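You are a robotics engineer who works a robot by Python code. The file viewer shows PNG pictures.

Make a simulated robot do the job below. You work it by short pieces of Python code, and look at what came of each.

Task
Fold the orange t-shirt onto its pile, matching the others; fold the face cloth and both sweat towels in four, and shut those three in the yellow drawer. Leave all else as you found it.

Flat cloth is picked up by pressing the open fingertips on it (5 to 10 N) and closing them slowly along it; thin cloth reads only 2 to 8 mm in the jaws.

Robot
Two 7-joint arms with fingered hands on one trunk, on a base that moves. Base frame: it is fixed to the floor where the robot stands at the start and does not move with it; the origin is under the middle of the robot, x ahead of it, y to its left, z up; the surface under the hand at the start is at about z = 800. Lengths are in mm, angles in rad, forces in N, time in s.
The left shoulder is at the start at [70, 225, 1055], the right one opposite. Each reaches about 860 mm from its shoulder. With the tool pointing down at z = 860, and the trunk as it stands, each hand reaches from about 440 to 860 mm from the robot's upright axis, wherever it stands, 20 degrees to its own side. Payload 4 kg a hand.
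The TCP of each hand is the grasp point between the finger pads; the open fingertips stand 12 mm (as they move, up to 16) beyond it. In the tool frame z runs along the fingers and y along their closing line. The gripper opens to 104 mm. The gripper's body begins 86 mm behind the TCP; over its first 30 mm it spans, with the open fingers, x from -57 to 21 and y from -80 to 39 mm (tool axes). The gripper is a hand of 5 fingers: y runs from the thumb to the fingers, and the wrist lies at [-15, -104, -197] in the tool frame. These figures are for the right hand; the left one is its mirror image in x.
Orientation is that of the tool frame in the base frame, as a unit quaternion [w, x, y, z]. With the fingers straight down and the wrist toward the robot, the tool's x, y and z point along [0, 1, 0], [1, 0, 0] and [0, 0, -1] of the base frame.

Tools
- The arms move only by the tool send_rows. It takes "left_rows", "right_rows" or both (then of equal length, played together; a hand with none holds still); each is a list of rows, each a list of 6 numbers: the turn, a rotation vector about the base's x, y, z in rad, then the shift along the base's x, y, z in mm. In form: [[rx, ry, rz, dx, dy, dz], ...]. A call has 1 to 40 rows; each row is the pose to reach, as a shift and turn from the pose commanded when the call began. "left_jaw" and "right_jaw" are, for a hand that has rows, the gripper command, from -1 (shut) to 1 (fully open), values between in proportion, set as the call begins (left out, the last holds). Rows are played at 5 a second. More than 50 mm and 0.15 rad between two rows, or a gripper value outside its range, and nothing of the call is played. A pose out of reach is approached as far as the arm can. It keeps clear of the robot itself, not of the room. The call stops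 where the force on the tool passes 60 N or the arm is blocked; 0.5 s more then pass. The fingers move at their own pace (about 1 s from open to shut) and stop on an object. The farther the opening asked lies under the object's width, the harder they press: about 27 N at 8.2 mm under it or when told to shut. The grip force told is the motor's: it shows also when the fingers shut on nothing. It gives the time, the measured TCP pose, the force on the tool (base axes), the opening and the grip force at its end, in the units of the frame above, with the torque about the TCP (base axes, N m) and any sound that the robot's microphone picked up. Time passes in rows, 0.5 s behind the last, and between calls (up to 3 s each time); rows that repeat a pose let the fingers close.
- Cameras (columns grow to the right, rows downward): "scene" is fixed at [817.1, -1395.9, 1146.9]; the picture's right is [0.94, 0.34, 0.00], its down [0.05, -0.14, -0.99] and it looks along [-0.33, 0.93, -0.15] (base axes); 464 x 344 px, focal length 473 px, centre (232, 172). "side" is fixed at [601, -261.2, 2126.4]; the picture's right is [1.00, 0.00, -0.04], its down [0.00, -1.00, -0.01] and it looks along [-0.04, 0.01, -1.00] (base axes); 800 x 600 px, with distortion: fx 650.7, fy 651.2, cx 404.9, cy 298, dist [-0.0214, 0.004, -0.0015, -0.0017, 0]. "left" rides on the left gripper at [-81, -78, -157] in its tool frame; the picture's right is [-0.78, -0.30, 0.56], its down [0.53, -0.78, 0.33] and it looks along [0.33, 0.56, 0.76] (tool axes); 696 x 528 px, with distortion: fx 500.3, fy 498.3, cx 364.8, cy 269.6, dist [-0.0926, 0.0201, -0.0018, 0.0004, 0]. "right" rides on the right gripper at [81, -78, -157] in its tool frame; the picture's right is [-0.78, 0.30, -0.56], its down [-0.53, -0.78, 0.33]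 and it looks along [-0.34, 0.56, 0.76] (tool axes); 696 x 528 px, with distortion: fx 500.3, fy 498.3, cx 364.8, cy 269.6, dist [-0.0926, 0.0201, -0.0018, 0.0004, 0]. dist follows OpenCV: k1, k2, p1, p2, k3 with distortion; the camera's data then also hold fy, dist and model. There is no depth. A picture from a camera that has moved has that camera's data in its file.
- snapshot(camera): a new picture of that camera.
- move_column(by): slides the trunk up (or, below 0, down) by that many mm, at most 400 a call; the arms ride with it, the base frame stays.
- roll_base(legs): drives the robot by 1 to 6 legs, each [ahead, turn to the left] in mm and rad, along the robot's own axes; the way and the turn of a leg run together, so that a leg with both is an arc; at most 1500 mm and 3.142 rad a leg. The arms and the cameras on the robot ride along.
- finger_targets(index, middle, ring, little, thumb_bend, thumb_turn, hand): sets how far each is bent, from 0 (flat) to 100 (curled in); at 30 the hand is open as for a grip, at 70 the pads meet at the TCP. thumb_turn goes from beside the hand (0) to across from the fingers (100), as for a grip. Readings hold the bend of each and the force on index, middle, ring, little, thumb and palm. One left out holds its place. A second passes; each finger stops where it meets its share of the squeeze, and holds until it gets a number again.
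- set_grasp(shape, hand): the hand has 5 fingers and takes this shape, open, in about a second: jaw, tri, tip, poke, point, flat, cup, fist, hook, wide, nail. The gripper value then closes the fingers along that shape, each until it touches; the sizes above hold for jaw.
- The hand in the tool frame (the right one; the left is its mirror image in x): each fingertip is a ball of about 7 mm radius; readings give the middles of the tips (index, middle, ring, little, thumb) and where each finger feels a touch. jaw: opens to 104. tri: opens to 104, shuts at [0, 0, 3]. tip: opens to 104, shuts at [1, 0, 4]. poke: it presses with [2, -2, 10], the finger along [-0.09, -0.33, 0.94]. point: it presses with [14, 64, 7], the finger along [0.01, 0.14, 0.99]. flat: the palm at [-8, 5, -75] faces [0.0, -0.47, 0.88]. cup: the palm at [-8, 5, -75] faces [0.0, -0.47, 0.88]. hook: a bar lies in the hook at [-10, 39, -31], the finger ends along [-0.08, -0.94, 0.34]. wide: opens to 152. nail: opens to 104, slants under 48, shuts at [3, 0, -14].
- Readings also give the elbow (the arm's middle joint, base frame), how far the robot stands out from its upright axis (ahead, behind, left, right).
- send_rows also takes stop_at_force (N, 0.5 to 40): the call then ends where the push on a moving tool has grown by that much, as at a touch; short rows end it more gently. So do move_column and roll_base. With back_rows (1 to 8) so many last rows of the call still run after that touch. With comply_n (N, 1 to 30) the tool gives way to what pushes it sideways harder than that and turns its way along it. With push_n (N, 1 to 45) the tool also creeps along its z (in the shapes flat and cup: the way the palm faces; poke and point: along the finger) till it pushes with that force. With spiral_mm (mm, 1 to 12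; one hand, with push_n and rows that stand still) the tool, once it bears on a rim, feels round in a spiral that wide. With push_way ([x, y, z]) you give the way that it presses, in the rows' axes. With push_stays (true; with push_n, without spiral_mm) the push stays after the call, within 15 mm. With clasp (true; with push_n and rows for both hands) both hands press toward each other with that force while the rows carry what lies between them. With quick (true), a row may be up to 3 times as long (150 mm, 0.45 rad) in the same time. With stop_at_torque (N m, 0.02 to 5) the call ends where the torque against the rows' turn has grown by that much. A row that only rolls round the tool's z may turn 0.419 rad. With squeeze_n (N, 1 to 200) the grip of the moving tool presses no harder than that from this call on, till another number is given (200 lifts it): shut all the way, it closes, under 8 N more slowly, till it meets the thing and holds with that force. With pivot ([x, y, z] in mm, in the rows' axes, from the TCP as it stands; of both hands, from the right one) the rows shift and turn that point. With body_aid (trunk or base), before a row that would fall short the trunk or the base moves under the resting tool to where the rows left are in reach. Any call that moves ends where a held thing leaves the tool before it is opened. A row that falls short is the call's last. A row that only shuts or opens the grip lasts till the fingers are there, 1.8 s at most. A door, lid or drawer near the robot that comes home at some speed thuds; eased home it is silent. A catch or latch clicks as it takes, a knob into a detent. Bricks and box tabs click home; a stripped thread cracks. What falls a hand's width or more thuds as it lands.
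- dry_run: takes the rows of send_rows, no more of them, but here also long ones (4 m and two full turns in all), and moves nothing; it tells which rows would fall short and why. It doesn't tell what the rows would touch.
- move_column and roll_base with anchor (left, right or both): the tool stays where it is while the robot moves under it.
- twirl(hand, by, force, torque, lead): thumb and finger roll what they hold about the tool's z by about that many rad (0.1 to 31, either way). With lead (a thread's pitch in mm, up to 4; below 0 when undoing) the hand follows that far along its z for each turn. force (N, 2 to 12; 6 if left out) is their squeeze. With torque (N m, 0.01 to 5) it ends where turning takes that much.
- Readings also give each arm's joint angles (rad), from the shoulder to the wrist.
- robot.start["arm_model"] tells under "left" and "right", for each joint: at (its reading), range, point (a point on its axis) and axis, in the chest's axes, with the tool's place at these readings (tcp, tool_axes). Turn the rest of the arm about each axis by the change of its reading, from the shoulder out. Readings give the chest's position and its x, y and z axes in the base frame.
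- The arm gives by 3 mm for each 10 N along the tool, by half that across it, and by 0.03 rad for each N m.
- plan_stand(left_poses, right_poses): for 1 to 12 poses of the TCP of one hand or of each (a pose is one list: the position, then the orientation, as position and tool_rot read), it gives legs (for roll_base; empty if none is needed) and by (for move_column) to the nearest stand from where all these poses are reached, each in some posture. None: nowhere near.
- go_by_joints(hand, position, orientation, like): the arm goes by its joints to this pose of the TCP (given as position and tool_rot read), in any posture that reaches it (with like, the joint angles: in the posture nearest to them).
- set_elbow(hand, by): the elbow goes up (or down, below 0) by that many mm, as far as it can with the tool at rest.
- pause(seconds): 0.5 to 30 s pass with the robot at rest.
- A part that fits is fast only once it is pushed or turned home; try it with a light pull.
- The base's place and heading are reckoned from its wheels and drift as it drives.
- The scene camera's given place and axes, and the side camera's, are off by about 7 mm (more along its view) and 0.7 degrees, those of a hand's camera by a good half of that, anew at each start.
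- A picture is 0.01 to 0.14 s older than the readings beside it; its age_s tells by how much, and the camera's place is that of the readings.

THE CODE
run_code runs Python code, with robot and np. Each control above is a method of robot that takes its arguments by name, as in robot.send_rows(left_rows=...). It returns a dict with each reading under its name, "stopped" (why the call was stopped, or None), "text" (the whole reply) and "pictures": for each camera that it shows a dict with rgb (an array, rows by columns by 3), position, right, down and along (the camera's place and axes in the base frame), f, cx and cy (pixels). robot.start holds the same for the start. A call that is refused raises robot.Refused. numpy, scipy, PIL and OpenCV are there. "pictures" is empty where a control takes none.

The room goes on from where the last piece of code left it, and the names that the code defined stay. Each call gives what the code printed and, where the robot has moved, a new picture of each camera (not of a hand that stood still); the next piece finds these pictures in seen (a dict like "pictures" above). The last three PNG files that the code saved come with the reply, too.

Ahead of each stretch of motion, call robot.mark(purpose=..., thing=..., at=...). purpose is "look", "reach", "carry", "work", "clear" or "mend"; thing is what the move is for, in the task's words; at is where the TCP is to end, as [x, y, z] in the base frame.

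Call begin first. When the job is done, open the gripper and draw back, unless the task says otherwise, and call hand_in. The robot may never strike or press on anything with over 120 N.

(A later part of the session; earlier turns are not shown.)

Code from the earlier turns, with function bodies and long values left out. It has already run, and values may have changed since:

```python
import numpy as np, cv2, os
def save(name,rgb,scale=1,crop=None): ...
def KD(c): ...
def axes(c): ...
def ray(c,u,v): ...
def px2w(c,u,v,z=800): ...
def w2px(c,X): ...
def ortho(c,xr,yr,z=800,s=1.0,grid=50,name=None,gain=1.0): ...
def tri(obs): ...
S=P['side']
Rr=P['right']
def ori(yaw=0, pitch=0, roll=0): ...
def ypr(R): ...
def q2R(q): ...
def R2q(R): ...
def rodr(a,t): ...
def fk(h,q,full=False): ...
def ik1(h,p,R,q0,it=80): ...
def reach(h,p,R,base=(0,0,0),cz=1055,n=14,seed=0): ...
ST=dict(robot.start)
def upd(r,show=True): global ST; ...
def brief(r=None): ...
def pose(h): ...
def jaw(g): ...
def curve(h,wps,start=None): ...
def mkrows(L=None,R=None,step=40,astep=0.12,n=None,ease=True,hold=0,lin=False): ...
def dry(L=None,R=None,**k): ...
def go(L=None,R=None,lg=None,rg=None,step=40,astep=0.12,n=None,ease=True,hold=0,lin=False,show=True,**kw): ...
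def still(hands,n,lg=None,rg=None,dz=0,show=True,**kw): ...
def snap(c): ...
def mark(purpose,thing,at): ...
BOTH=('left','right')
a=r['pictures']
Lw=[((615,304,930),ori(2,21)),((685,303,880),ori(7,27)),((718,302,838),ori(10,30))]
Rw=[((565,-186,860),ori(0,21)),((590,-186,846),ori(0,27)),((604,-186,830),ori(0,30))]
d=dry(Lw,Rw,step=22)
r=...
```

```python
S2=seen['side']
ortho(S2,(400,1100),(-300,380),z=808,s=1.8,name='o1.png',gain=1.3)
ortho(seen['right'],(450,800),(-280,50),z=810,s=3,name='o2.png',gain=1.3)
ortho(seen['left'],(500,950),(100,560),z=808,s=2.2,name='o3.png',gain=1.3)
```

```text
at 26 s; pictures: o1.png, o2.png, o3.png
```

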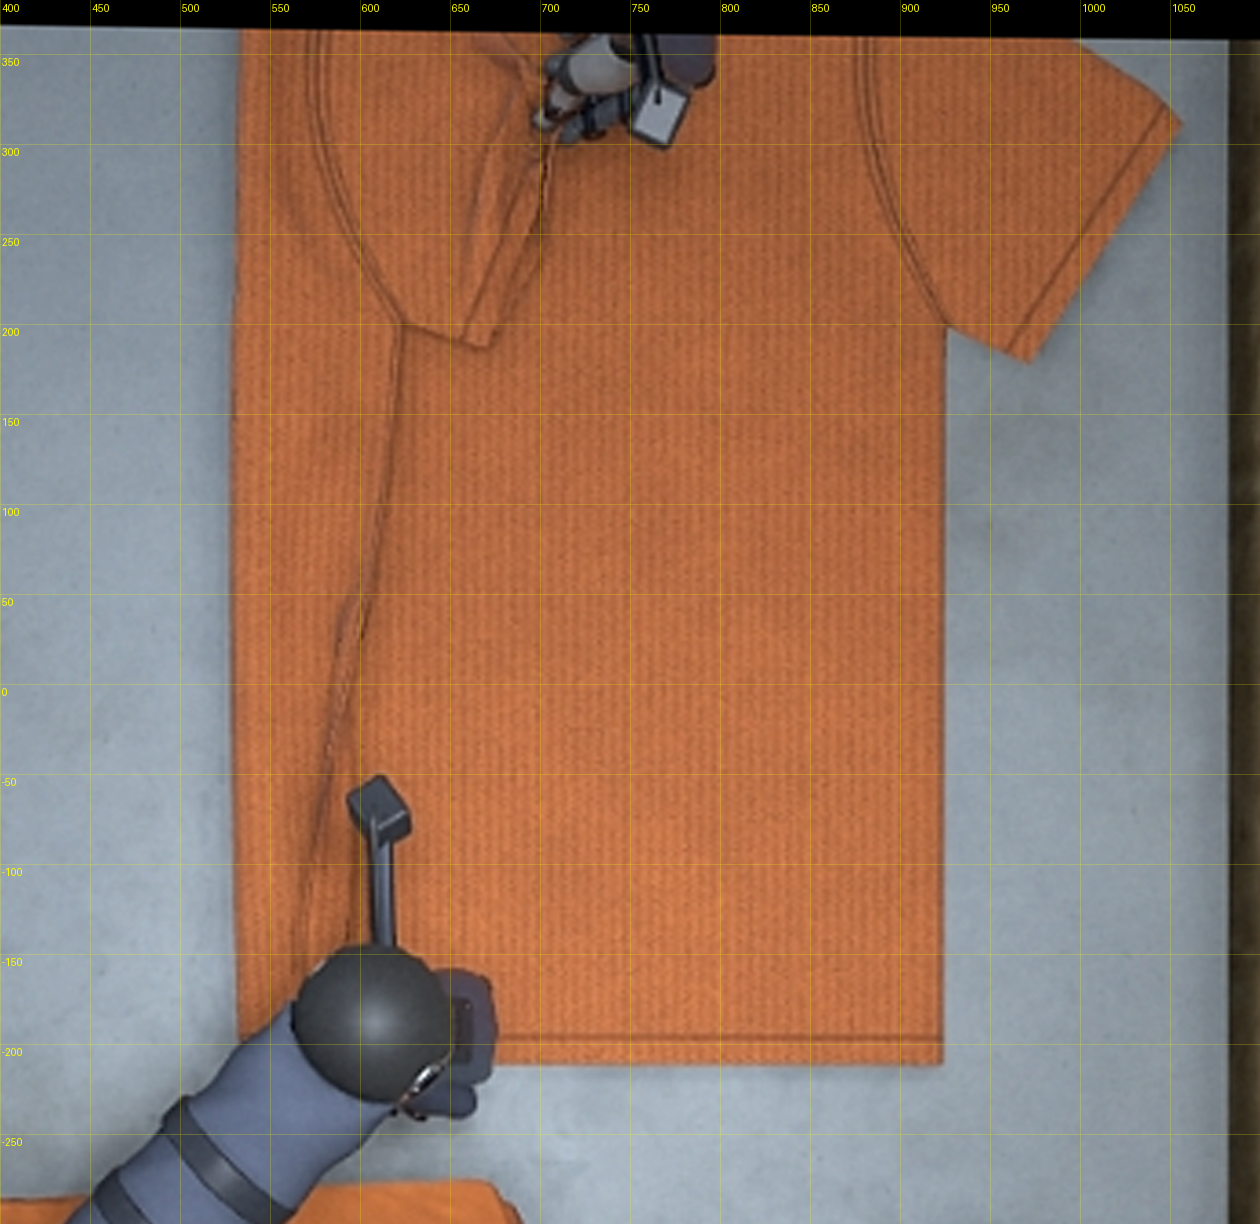

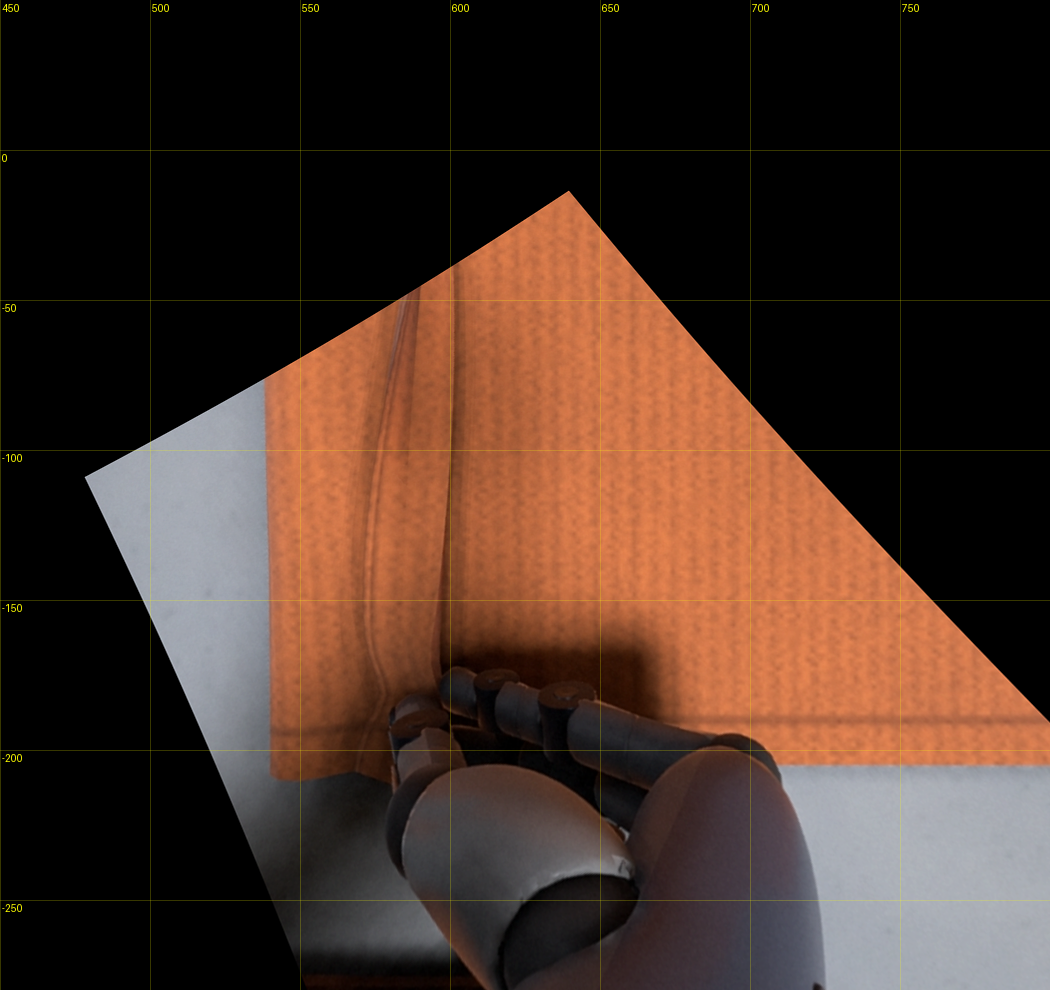

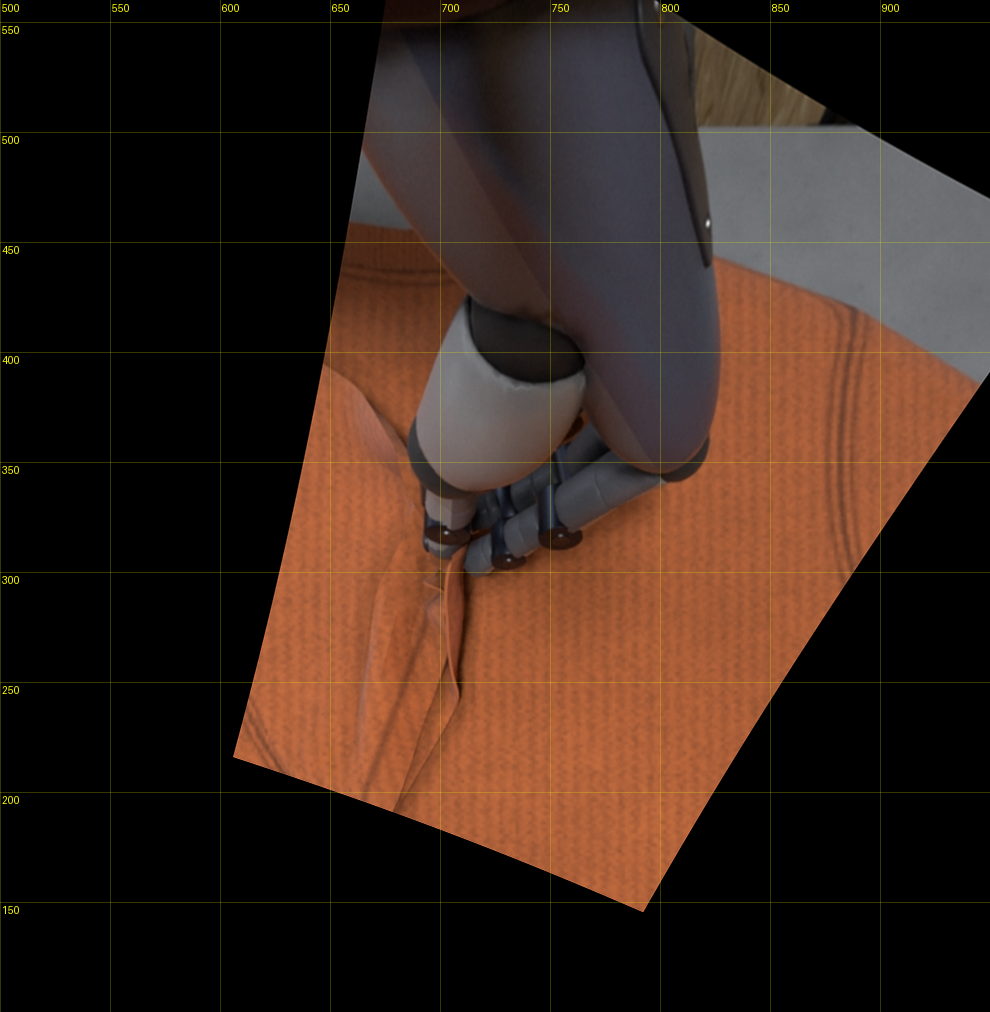

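```python
r=go([(727,302,830)],[(612,-186,826)],n=2,show=False)
mark('clear','orange t-shirt',(800,302,880))
r=go([(733,302,831),(770,302,838),((800,302,880),ori(5,15))],[(618,-186,826),(660,-186,830),((700,-186,870),ori(0,15))],lg=36,rg=34,step=12)
```

```text
t 29.9 stopped: None base [133.4, 0.4, 0.001] chest z 1225.1
  L [799.2 302.9 880.4] ypr [ 4.8 15.1 -0. ] F [-3.1  2.4  1.1] gap 36.0 grip 0.1 ff [0.0, 0.0, 0.0, 0.1, 0.1, 0.0] elb [446.0, 366.0, 1051.0]
  R [ 700.1 -186.2  870.4] ypr [-0.4 14.9 -0.5] F [ 1.6 -1.4  1.6] gap 33.2 grip 0.1 ff [0.0, 0.1, 0.2, 0.1, 0.0, 0.1] elb [412.0, -390.0, 1030.0]
  >> left joints allow a turn about the tool's z of: [0.873, -1.222] | right joints allow a turn about the tool's z of: [2.269, -2.094]
at 30 s; pictures: scene, right, left, side
```

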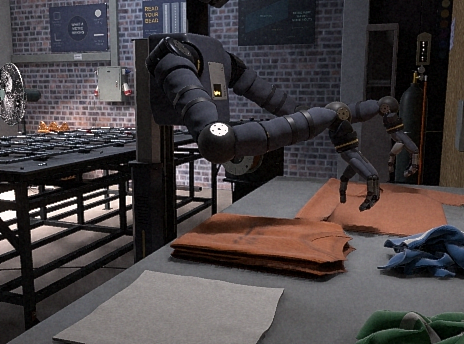

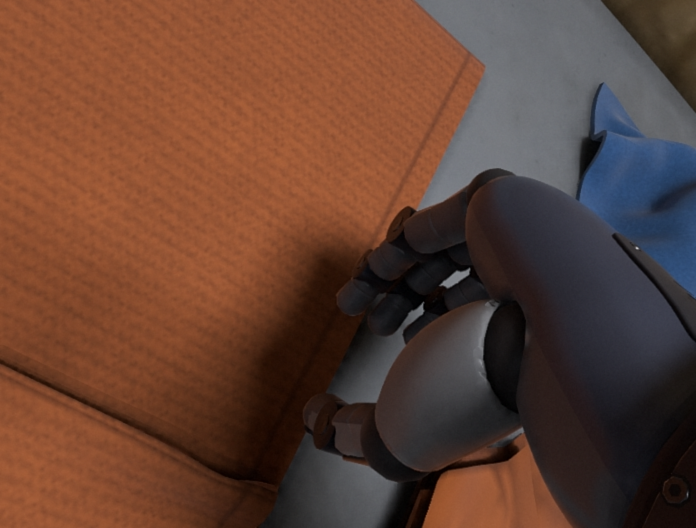

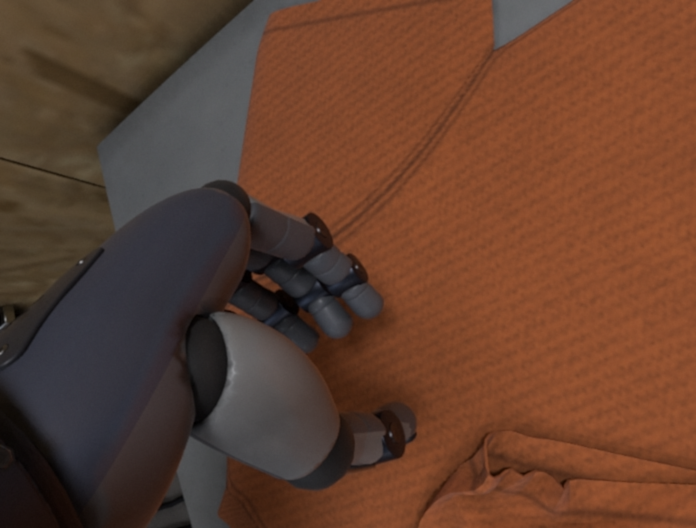

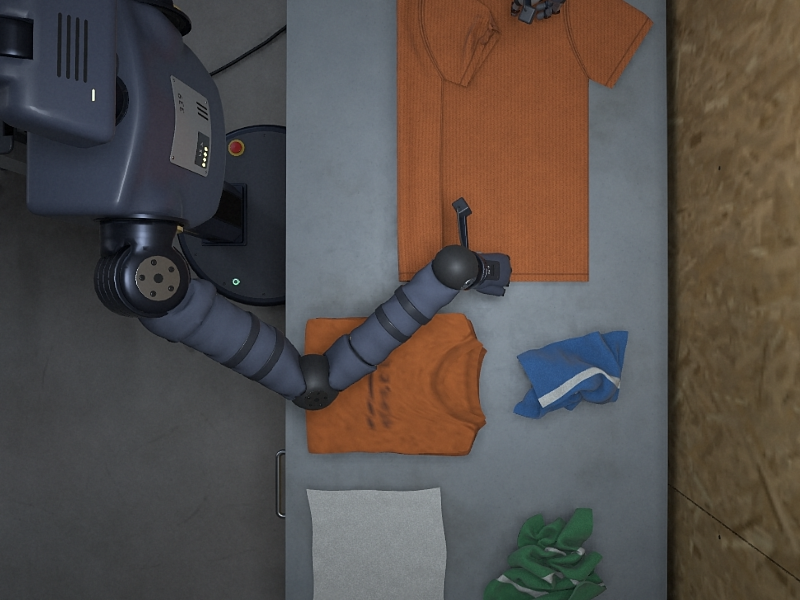

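```python
S3=seen['side']
ortho(S3,(500,1100),(100,380),z=806,s=2.5,name='o1.png',gain=1.3)
ortho(seen['left'],(650,1100),(130,520),z=805,s=2.5,name='o2.png',gain=1.3)
print(px2w(seen['left'],272,12,805),px2w(seen['right'],484,67,805))
for base in ((250,80,0),(270,100,0),(290,100,0),(270,100,-10)):
  for cz in (1130,1180,1225):
    print(base,cz)
    print('  L',reach('left',(1030,308,814),ori(10),base,cz,n=6),' R',reach('right',(908,-186,814),ori(0),base,cz,n=6))
    print('  Lend',reach('left',(625,305,835),ori(-10,-30),base,cz,n=8),' Rend',reach('right',(745,-186,828),ori(0,-30),base,cz,n=6))
```

```text
[1059.1  312.6  805. ] [ 926.7 -206.7  805. ]
(250, 80, 0) 1130
  L (0.66, [1.17, 0.27, -0.91, 0.69, 0.59, -1.02, 0.55], [622.0, 377.0, 1017.0])  R (0.89, [0.98, 0.75, -1.02, 1.47, 0.76, -1.11, 0.66], [536.0, -357.0, 997.0])
  Lend None  Rend (0.23, [-0.17, 0.02, 0.2, 2.28, 0.24, -0.96, -0.16], [285.0, -156.0, 802.0])
(250, 80, 0) 1180
  L (0.51, [1.09, 0.16, -0.65, 0.54, 0.38, -0.92, 0.44], [618.0, 346.0, 1043.0])  R (1.04, [0.98, 0.75, -1.16, 1.4, 0.74, -0.97, 0.73], [536.0, -355.0, 1045.0])
  Lend (0.08, [-0.67, 0.67, -0.11, 2.43, -0.26, -0.56, 0.77], [173.0, 508.0, 965.0])  Rend (0.35, [-0.22, -0.03, 0.21, 2.16, 0.29, -0.79, -0.27], [266.0, -139.0, 854.0])
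(250, 80, 0) 1225
  L (0.17, [1.16, 0.07, -0.85, 0.21, 0.58, -0.69, 0.4], [628.0, 315.0, 1107.0])  R (1.12, [0.97, 0.72, -1.26, 1.31, 0.72, -0.85, 0.77], [539.0, -347.0, 1082.0])
  Lend (0.22, [-0.67, 0.6, -0.14, 2.29, -0.36, -0.44, 0.79], [165.0, 488.0, 997.0])  Rend (0.47, [1.02, 1.1, -1.95, 2.04, -0.56, -1.07, 2.05], [458.0, -430.0, 1131.0])
(270, 100, 0) 1130
  L (0.74, [1.16, 0.34, -1.04, 0.88, 0.63, -1.08, 0.7], [635.0, 418.0, 1012.0])  R (0.93, [0.99, 0.85, -1.08, 1.55, 0.8, -1.07, 0.7], [538.0, -362.0, 1011.0])
  Lend None  Rend (0.2, [-0.24, 0.1, 0.25, 2.32, 0.32, -0.94, -0.14], [281.0, -161.0, 807.0])
(270, 100, 0) 1180
  L (0.68, [1.09, 0.28, -0.99, 0.76, 0.56, -0.97, 0.67], [630.0, 400.0, 1041.0])  R (1.03, [0.98, 0.84, -1.2, 1.48, 0.76, -0.94, 0.76], [539.0, -357.0, 1055.0])
  Lend (0.05, [0.1, 1.25, -1.22, 2.47, -0.81, -1.07, 1.7], [359.0, 633.0, 1060.0])  Rend (0.32, [-0.28, -0.01, 0.28, 2.2, 0.39, -0.79, -0.33], [268.0, -127.0, 857.0])
(270, 100, 0) 1225
  L (0.57, [1.07, 0.22, -1.04, 0.61, 0.59, -0.84, 0.66], [631.0, 381.0, 1079.0])  R (1.12, [0.97, 0.8, -1.3, 1.39, 0.73, -0.82, 0.81], [543.0, -349.0, 1092.0])
  Lend (0.19, [-0.73, 0.48, -0.15, 2.33, -0.35, -0.41, 0.66], [158.0, 475.0, 993.0])  Rend (0.44, [0.28, 1.17, -1.12, 2.07, -0.62, -0.88, 1.8], [389.0, -422.0, 1088.0])
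(290, 100, 0) 1130
  L (0.79, [1.11, 0.39, -1.01, 1.03, 0.6, -1.14, 0.75], [643.0, 436.0, 1000.0])  R (0.87, [0.98, 0.91, -1.11, 1.64, 0.79, -1.07, 0.76], [546.0, -374.0, 1017.0])
  Lend None  Rend (0.15, [-0.29, 0.02, 0.3, 2.37, 0.37, -0.95, -0.23], [285.0, -138.0, 808.0])
(290, 100, 0) 1180
  L (0.75, [1.04, 0.35, -1.0, 0.93, 0.55, -1.04, 0.74], [638.0, 423.0, 1031.0])  R (0.94, [0.98, 0.89, -1.23, 1.57, 0.74, -0.94, 0.82], [547.0, -370.0, 1061.0])
  Lend (0.02, [-0.82, 0.56, -0.12, 2.49, -0.38, -0.51, 0.72], [167.0, 497.0, 974.0])  Rend (0.27, [-0.32, -0.08, 0.33, 2.24, 0.45, -0.81, -0.43], [273.0, -105.0, 862.0])
(290, 100, 0) 1225
  L (0.71, [1.02, 0.31, -1.07, 0.81, 0.55, -0.91, 0.76], [637.0, 410.0, 1067.0])  R (1.03, [0.77, 0.8, -1.03, 1.49, 0.64, -0.92, 0.73], [536.0, -351.0, 1060.0])
  Lend (0.17, [-0.81, 0.45, -0.12, 2.35, -0.38, -0.36, 0.64], [157.0, 465.0, 1005.0])  Rend (0.4, [-0.43, 0.57, -0.1, 2.12, -0.23, -0.54, 0.77], [263.0, -303.0, 964.0])
(270, 100, -10) 1130
  L (0.84, [1.02, 0.63, -0.91, 1.15, 0.61, -1.17, 0.77], [648.0, 445.0, 996.0])  R (0.88, [1.01, 0.54, -1.01, 1.37, 0.74, -1.12, 0.54], [522.0, -330.0, 984.0])
  Lend None  Rend (0.3, [-0.08, 0.33, -0.11, 2.22, 0.19, -0.9, 0.17], [276.0, -237.0, 817.0])
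(270, 100, -10) 1180
  L (0.97, [0.99, 0.61, -0.99, 1.06, 0.61, -1.04, 0.82], [645.0, 439.0, 1036.0])  R (0.93, [0.99, 0.53, -1.11, 1.29, 0.72, -0.99, 0.57], [520.0, -326.0, 1025.0])
  Lend (0.01, [-0.78, -0.39, 0.45, 2.5, 0.9, -0.75, -0.94], [157.0, 228.0, 948.0])  Rend (0.41, [-0.16, 0.03, 0.06, 2.1, 0.31, -0.8, -0.27], [267.0, -138.0, 851.0])
(270, 100, -10) 1225
  L (0.92, [0.91, 0.53, -0.9, 0.95, 0.52, -0.96, 0.77], [639.0, 420.0, 1055.0])  R (0.91, [0.98, 0.51, -1.21, 1.2, 0.72, -0.86, 0.61], [522.0, -319.0, 1065.0])
  Lend (0.16, [-0.95, 0.33, 0.05, 2.36, -0.44, -0.29, 0.73], [159.0, 458.0, 1027.0])  Rend (0.53, [0.95, 0.99, -1.81, 1.98, -0.54, -0.93, 1.91], [408.0, -423.0, 1107.0])
at 30 s; pictures: o1.png, o2.png
```

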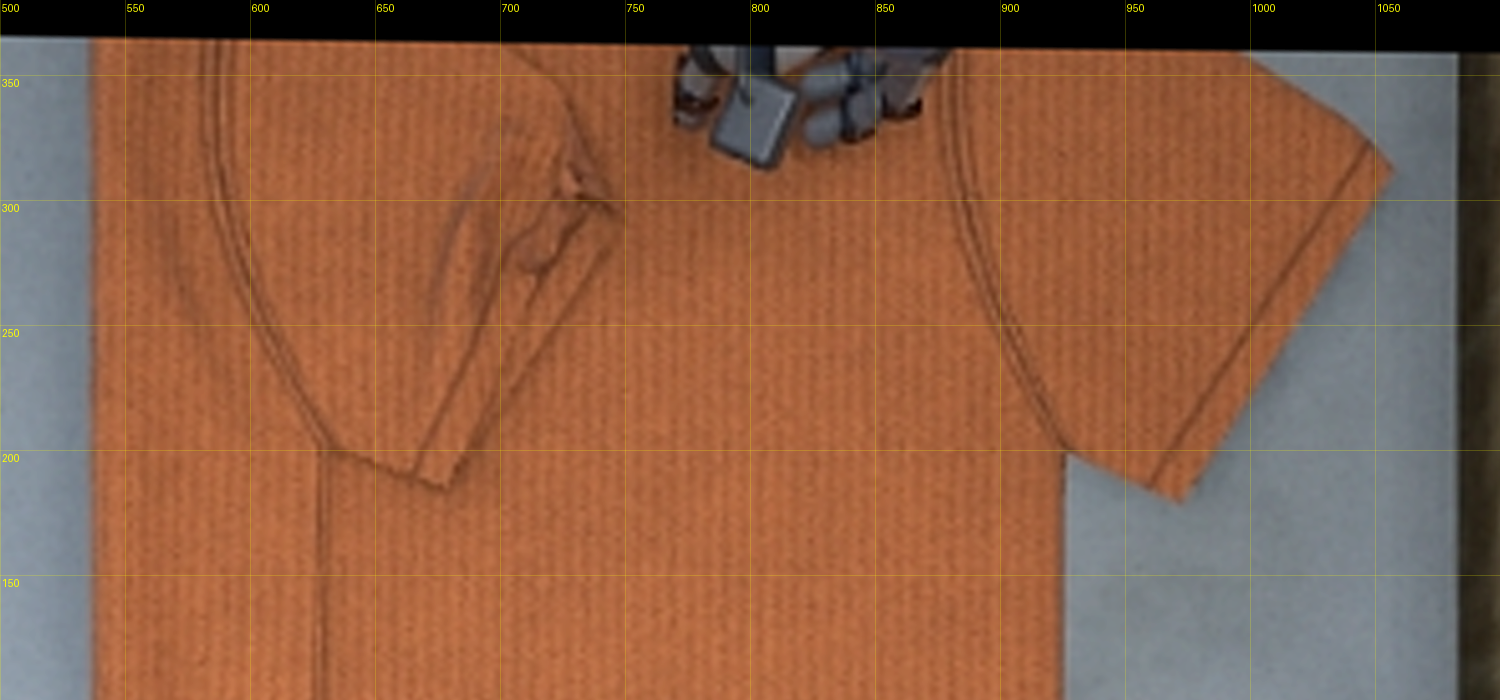

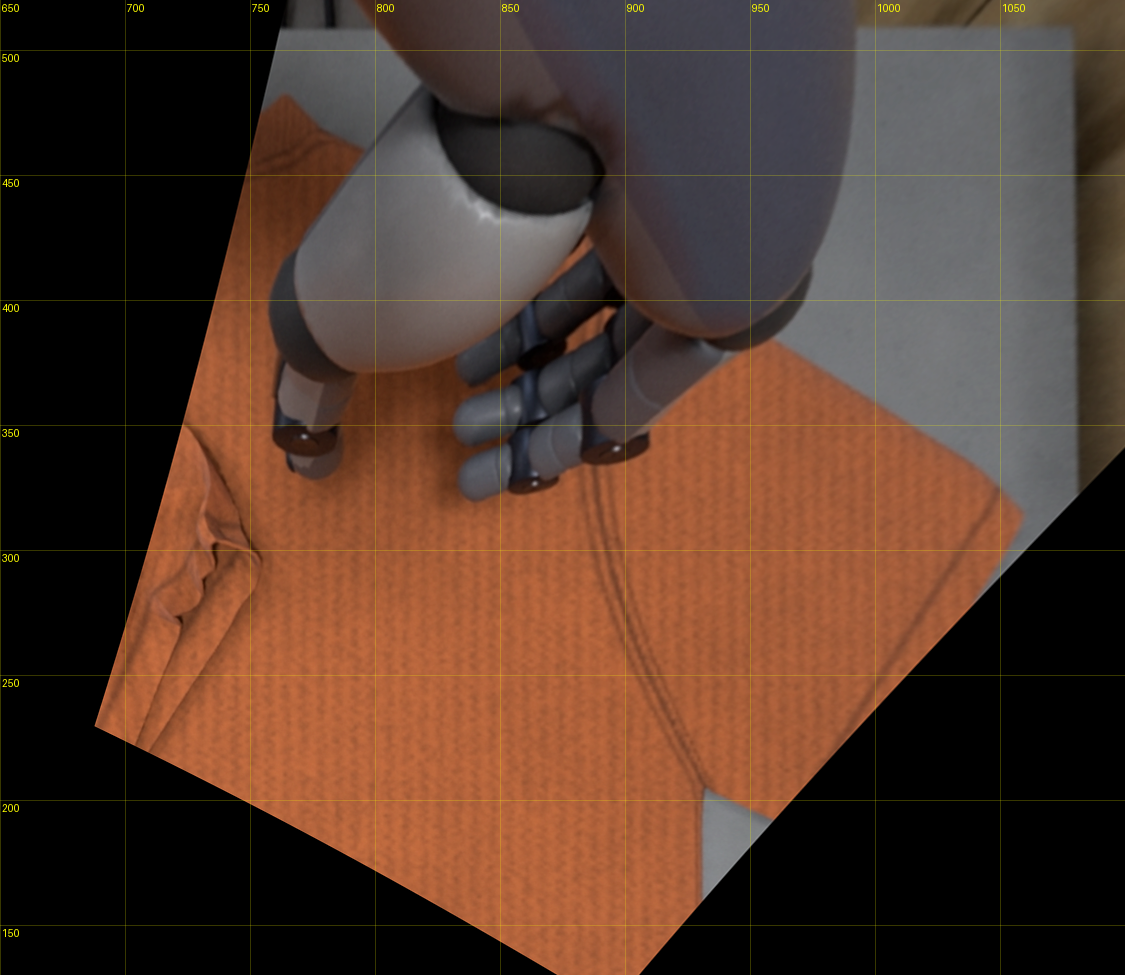

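```python
def vline(c,pts):
    out=[]
    for u,v in pts:
        o,d=ray(c,u,v); out.append(d[:2]/np.linalg.norm(d[:2]))
    return o[:2],np.mean(out,0)
o1,d1=vline(S,[(700,506),(790,575)]); o2,d2=vline(Rr,[(590,140),(690,79)])
t=np.linalg.solve(np.c_[d1,-d2],o2-o1); print('wall seam at',o1+t[0]*d1)
mark('reach','orange t-shirt',(1018,302,814))
r=upd(robot.roll_base(legs=[[0,0.35],[146,0],[0,-0.42]]))
Lw=[((1012,301,850),ori(10))]
Rw=[((898,-184,850),ori(0))]
d=dry(Lw,Rw)
```

```text
wall seam at [1070.2 -607.5]
t 33.8 stopped: None base [270.3, 54.5, -0.071] chest z 1225.1
  L [957.7 308.6 880.1] ypr [ 1.  14.8  0.1] F [-1.5  3.2  1.3] gap 36.0 grip 0.1 ff [0.0, 0.1, 0.1, 0.1, 0.0, 0.1] elb [608.0, 395.0, 1051.0]
  R [ 824.8 -172.2  870.1] ypr [-4.3 14.9 -0.3] F [ 1.6 -1.6  1.1] gap 33.2 grip 0.0 ff [0.0, 0.0, 0.0, 0.1, 0.0, 0.0] elb [523.0, -357.0, 1029.0]
dry 4 rows: every row is in reach
left fingertips at the last pose, as now bent (base frame): [[1037.0, 299.0, 847.0], [1034.0, 316.0, 847.0], [1032.0, 331.0, 851.0], [1032.0, 348.0, 864.0], [986.0, 296.0, 848.0]]
right fingertips at the last pose, as now bent (base frame): [[922.0, -179.0, 846.0], [922.0, -196.0, 846.0], [922.0, -213.0, 850.0], [925.0, -228.0, 862.0], [873.0, -185.0, 847.0]]
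at 34 s; pictures: scene, right, left, side
```

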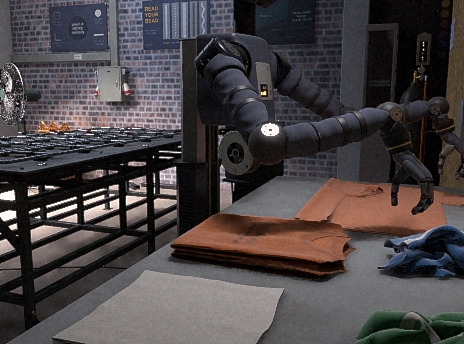

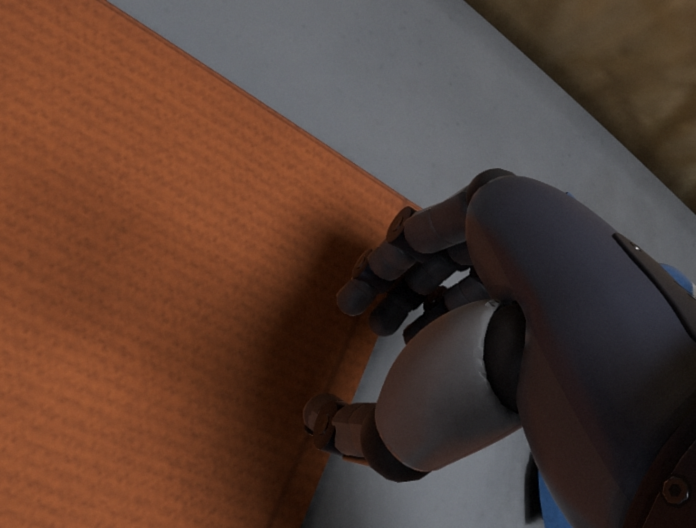

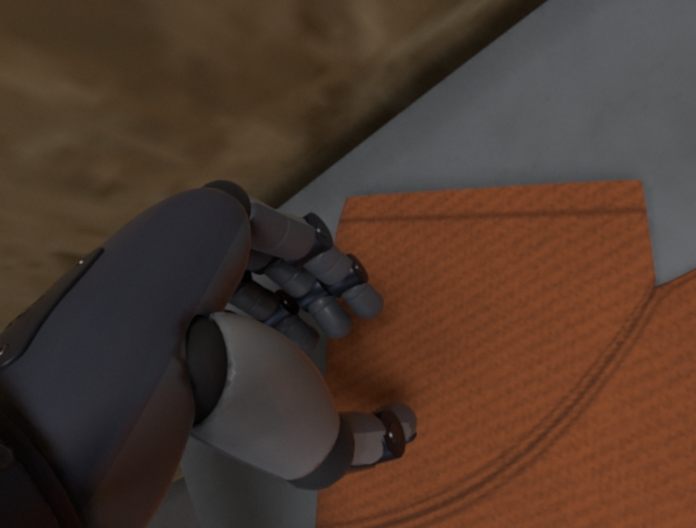

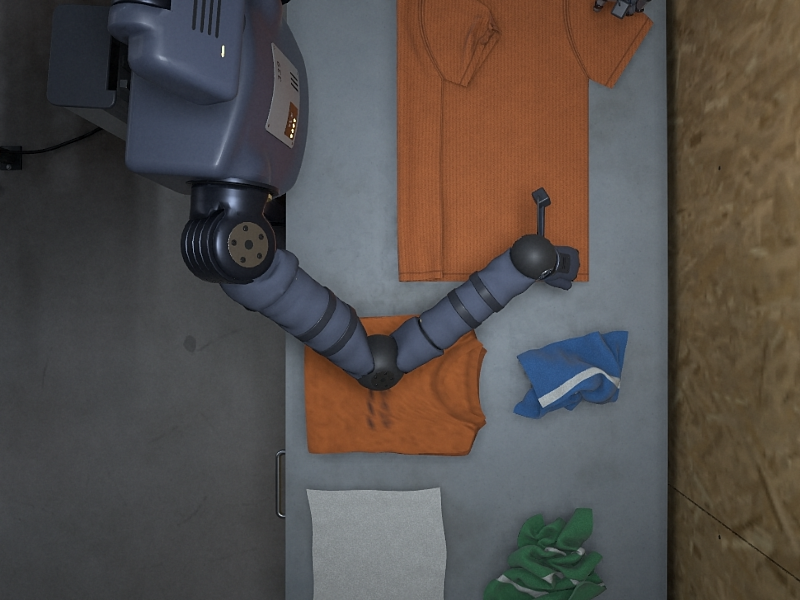

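```python
Lc=seen['left'];Rc=seen['right']
print('tip',px2w(Lc,346,197,805),'cuff',px2w(Lc,641,180,805),'pit',px2w(Lc,656,288,805),'table edge',px2w(Lc,420,98,800))
print('side',px2w(Rc,108,0,804),px2w(Rc,414,204,804),'hem',px2w(Rc,376,345,804),px2w(Rc,300,525,804),'table',px2w(Rc,600,120,800))
```

```text
tip [1064.4  314.7  805. ] cuff [981.4 183.9 805. ] pit [936.3 205.  805. ] table edge [1091.   248.9  800. ]
side [931.6 -12.  804. ] [ 931.2 -198.8  804. ] hem [ 846.2 -209.8  804. ] [ 748.4 -208.2  804. ] table [1095.3 -325.8  800. ]
at 34 s; pictures: none, as the robot has not moved
```

```python
def pinch(hands,push=7,sq=7,n1=5,n2=8):
    still(hands,n1,push_n=push,show=False)
    kw={('lg' if h=='left' else 'rg'):0 for h in hands}
    return still(hands,n2,push_n=push,squeeze_n=sq,**kw)
r=go([((1010,303,850),ori(8,2)),((1022,302,820),ori(10))],[((888,-182,850),ori(0,2)),((901,-184,820),ori(0))],step=25)
r=pinch(BOTH)
```

```text
t 36.1 stopped: None base [270.3, 54.5, -0.069] chest z 1225.1
  L [1021.9  301.1  820.9] ypr [10.   0.1 -0.1] F [-1.3  1.   0.3] gap 36.0 grip 0.1 ff [0.0, 0.1, 0.1, 0.0, 0.0, 0.0] elb [612.0, 358.0, 1035.0]
  R [ 900.5 -184.6  820.1] ypr [0.1 0.3 0.2] F [0.2 0.9 0.9] gap 33.2 grip 0.0 ff [0.0, 0.1, 0.0, 0.1, 0.0, 0.1] elb [520.0, -341.0, 1013.0]
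  >> left joints allow a turn about the tool's z of: [0.873, -0.873] | right joints allow a turn about the tool's z of: [1.92, -1.571]
t 39.7 stopped: None base [270.3, 54.5, -0.069] chest z 1225.2
  L [1022.1  300.1  812.8] ypr [ 9.9 -0.1 -0.2] F [-2.6  0.3  7.2] gap 0.0 grip 6.8 ff [0.1, 0.1, 0.0, 0.0, 0.1, 0.1] elb [613.0, 354.0, 1034.0]
  R [ 900.1 -184.1  815.3] ypr [0.1 0.1 0.2] F [1.2 0.2 7.4] gap 0.0 grip 6.6 ff [0.0, 0.1, 0.0, 0.1, 0.1, 0.0] elb [520.0, -339.0, 1011.0]
  >> left joints allow a turn about the tool's z of: [0.698, -0.873] | right joints allow a turn about the tool's z of: [1.92, -1.571]
at 40 s; pictures: scene, right, left, side
```

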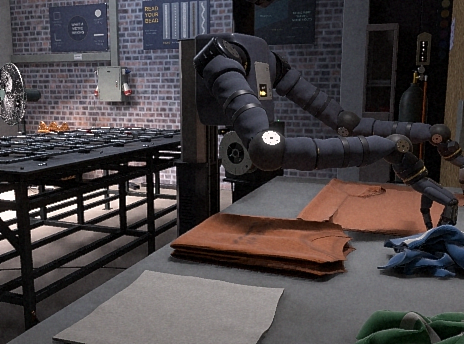

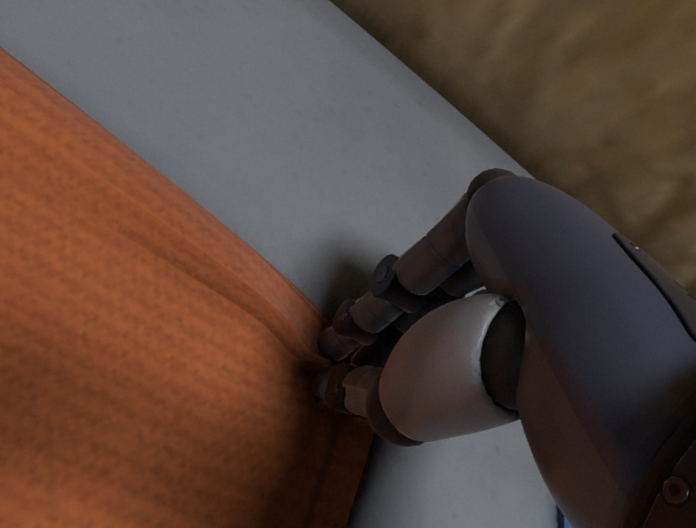

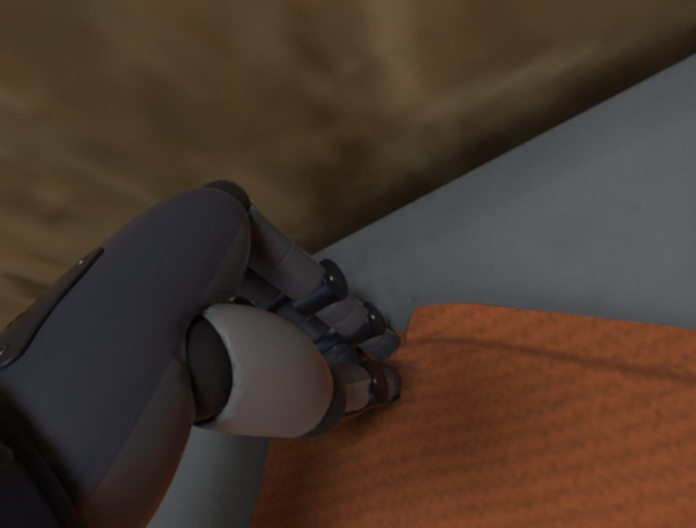

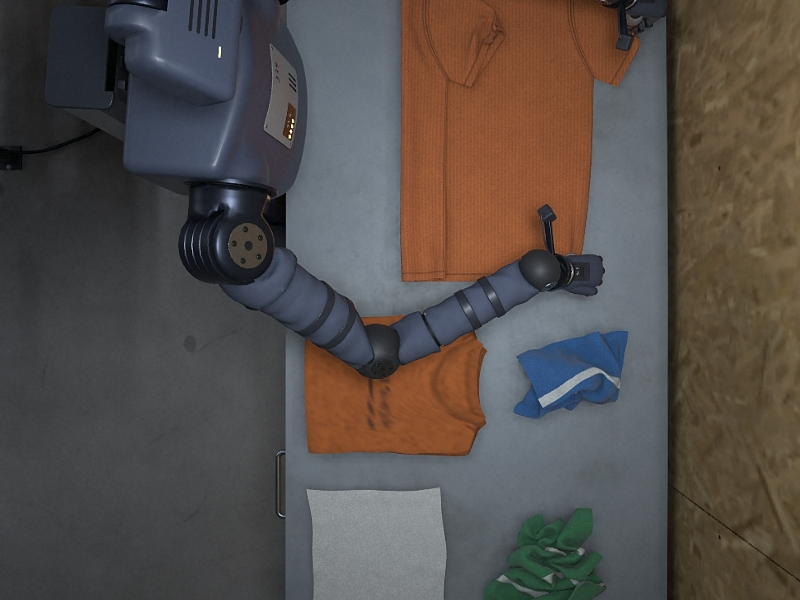

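```python
def zoom2(name='o1.png',pics=None,g=1.6):
    pics=pics or seen
    ims=[np.clip(pics[h]['rgb'][230:470,x0:x0+260].astype(float)*g,0,255) for h,x0 in (('left',250),('right',220)) if h in pics]
    save(name,np.hstack(ims),3)
zoom2()
ortho(seen['side'],(500,1100),(-260,380),z=806,s=1.6,name='o2.png',gain=1.3)
```

```text
at 40 s; pictures: o1.png, o2.png
```

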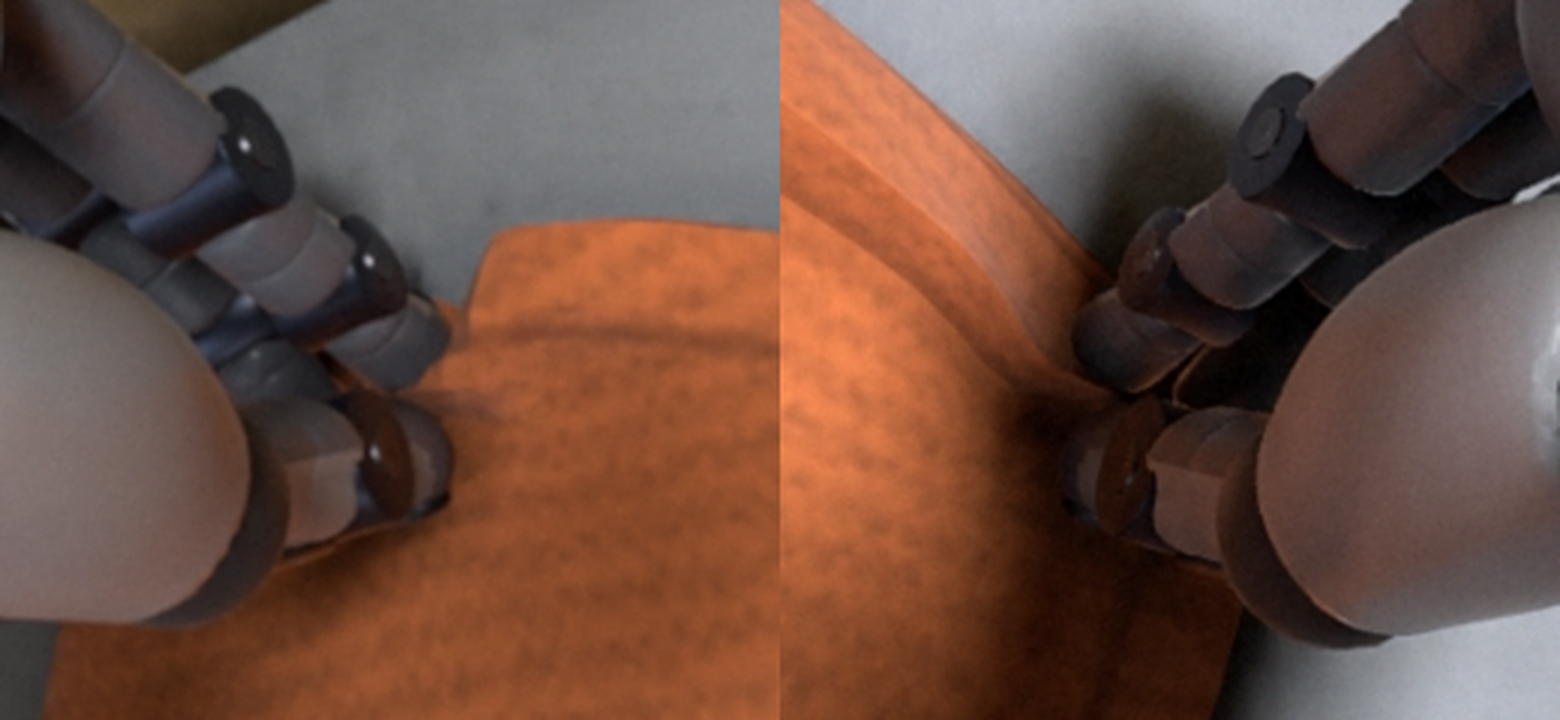

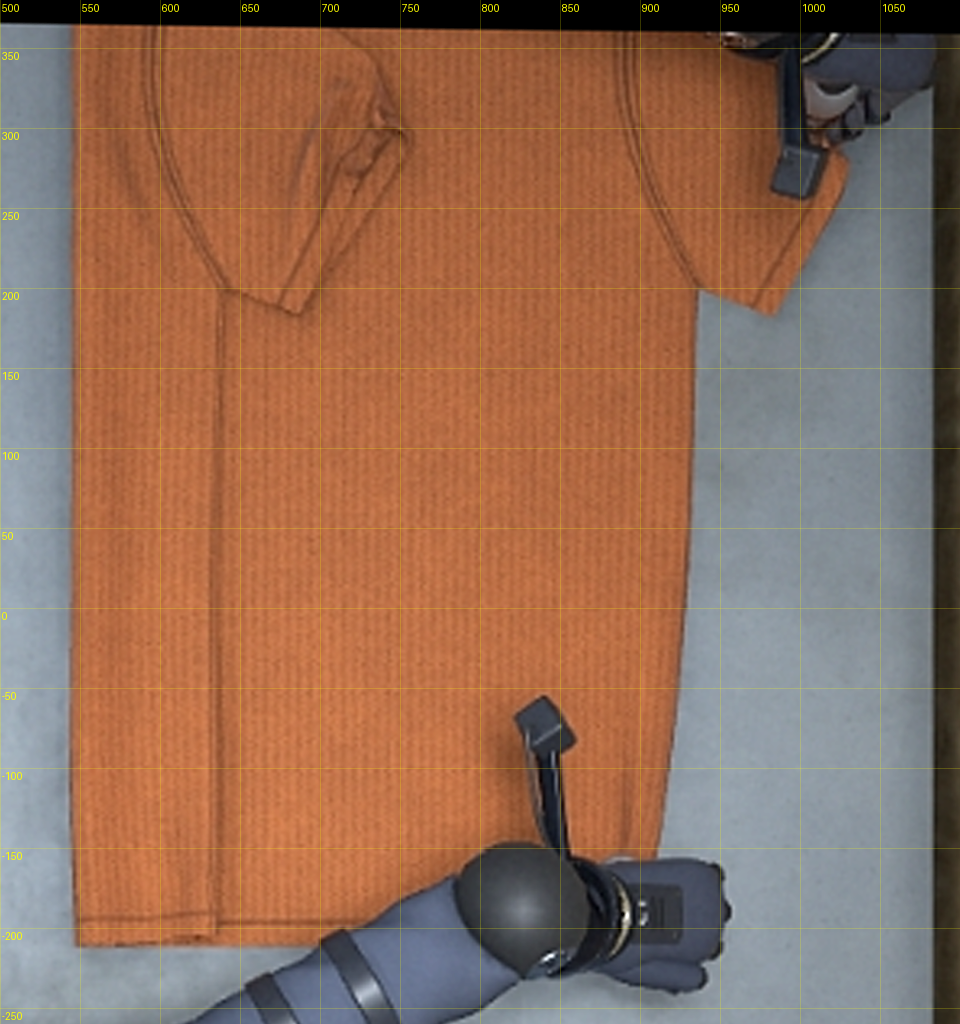

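```python
mark('work','orange t-shirt',(640,301,838))
Lw=[((990,300,860),ori(8,-3)),((915,300,925),ori(4,-8)),((830,301,957),ori(0,-12))]
Rw=[((890,-184,836),ori(0,-3)),((864,-184,858),ori(0,-9)),((830,-184,868),ori(0,-15))]
Lw2=[((750,301,932),ori(-4,-16)),((678,302,884),ori(-8,-19)),((642,302,842),ori(-10,-20))]
Rw2=[((800,-184,862),ori(0,-20)),((774,-184,847),ori(0,-24)),((759,-184,830),ori(0,-26))]
d=dry(Lw+Lw2,Rw+Rw2,step=22)
if 'every row' in d['text']:
    r=go(Lw,Rw,step=22)
```

```text
dry 26 rows: every row is in reach
left fingertips at the last pose, as now bent (base frame): [[646.0, 296.0, 833.0], [647.0, 314.0, 833.0], [645.0, 330.0, 836.0], [647.0, 346.0, 848.0], [635.0, 305.0, 829.0]]
right fingertips at the last pose, as now bent (base frame): [[763.0, -178.0, 823.0], [764.0, -196.0, 823.0], [758.0, -213.0, 825.0], [756.0, -228.0, 837.0], [749.0, -185.0, 816.0]]
t 42.9 stopped: None base [270.3, 54.5, -0.069] chest z 1225.1
  L [829.5 301.3 951.6] ypr [  0.1 -11.8  -0. ] F [ 1.2  1.  -1. ] gap 0.0 grip 6.4 ff [0.0, 0.0, 0.0, 0.0, 0.0, 0.0] elb [464.0, 505.0, 1017.0]
  R [ 830.  -184.3  864.1] ypr [  0.  -15.   -0.2] F [ 3.5  1.3 -0.4] gap 0.0 grip 7.3 ff [0.0, 0.0, 0.0, 0.0, 0.0, 0.0] elb [436.0, -391.0, 998.0]
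  >> left joints allow a turn about the tool's z of: [3.84, -1.571] | right joints allow a turn about the tool's z of: [1.92, -3.84]
at 43 s; pictures: scene, right, left, side
```

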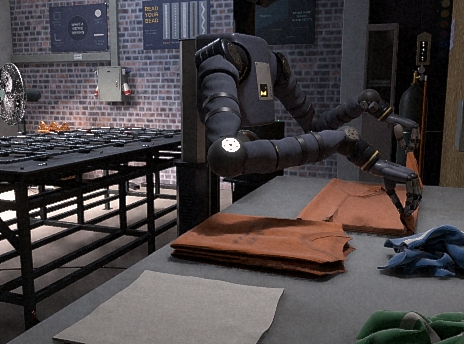

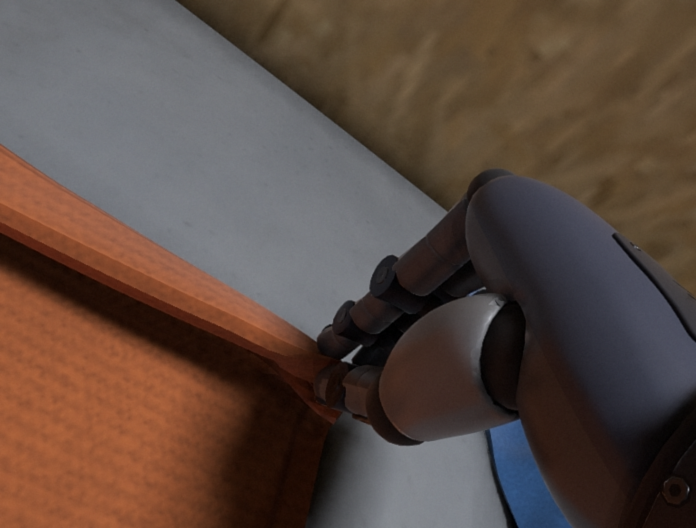

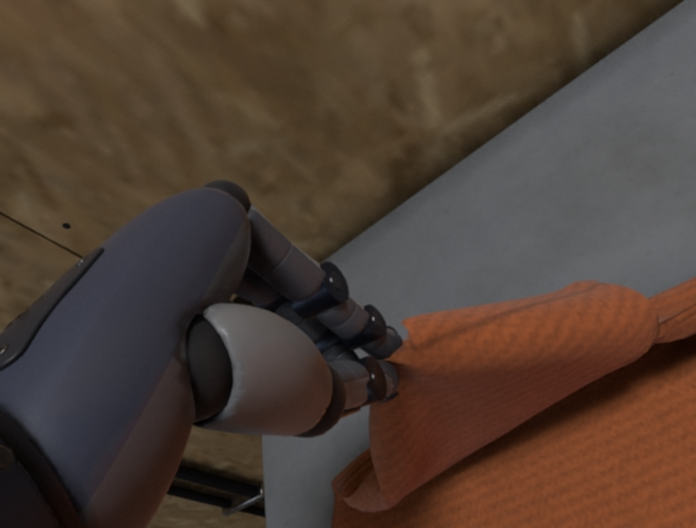

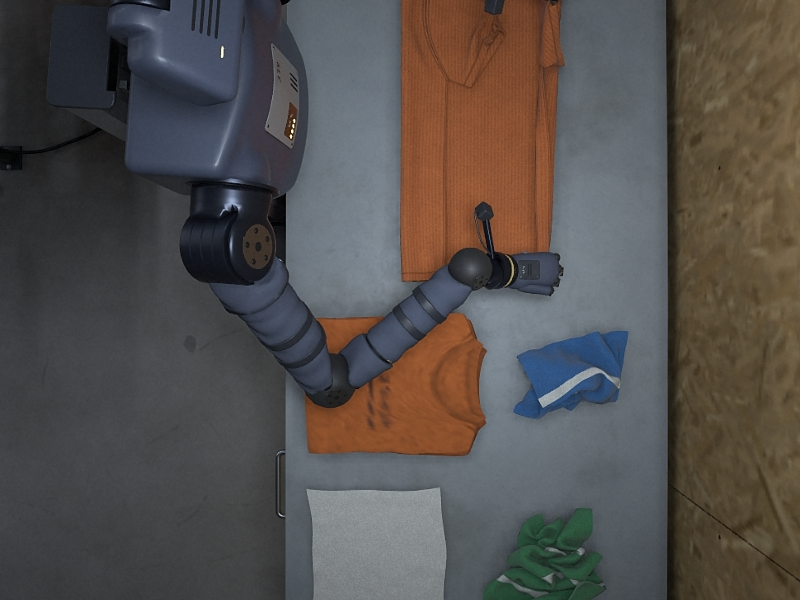

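```python
r=go(Lw2,Rw2,step=22)
S4=snap('side')
ortho(S4,(500,950),(-260,380),z=808,s=1.8,name='o2.png',gain=1.3)
```

```text
t 46.7 stopped: None base [270.3, 54.5, -0.069] chest z 1225.1
  L [641.7 301.8 841.7] ypr [ -9.8 -20.    0.3] F [ 0.   0.2 -0.5] gap 0.0 grip 6.6 ff [0.0, 0.0, 0.0, 0.1, 0.1, 0.0] elb [238.0, 527.0, 1053.0]
  R [ 759.2 -184.1  829.6] ypr [ -0.  -26.    0.2] F [2.6 0.3 0.5] gap 0.0 grip 7.0 ff [0.0, 0.1, 0.0, 0.0, 0.0, 0.0] elb [343.0, -401.0, 982.0]
  >> left joints allow a turn about the tool's z of: [0.873, -1.396] | right joints allow a turn about the tool's z of: [1.745, -1.047]
at 47 s; pictures: scene, right, left, side, o2.png
```

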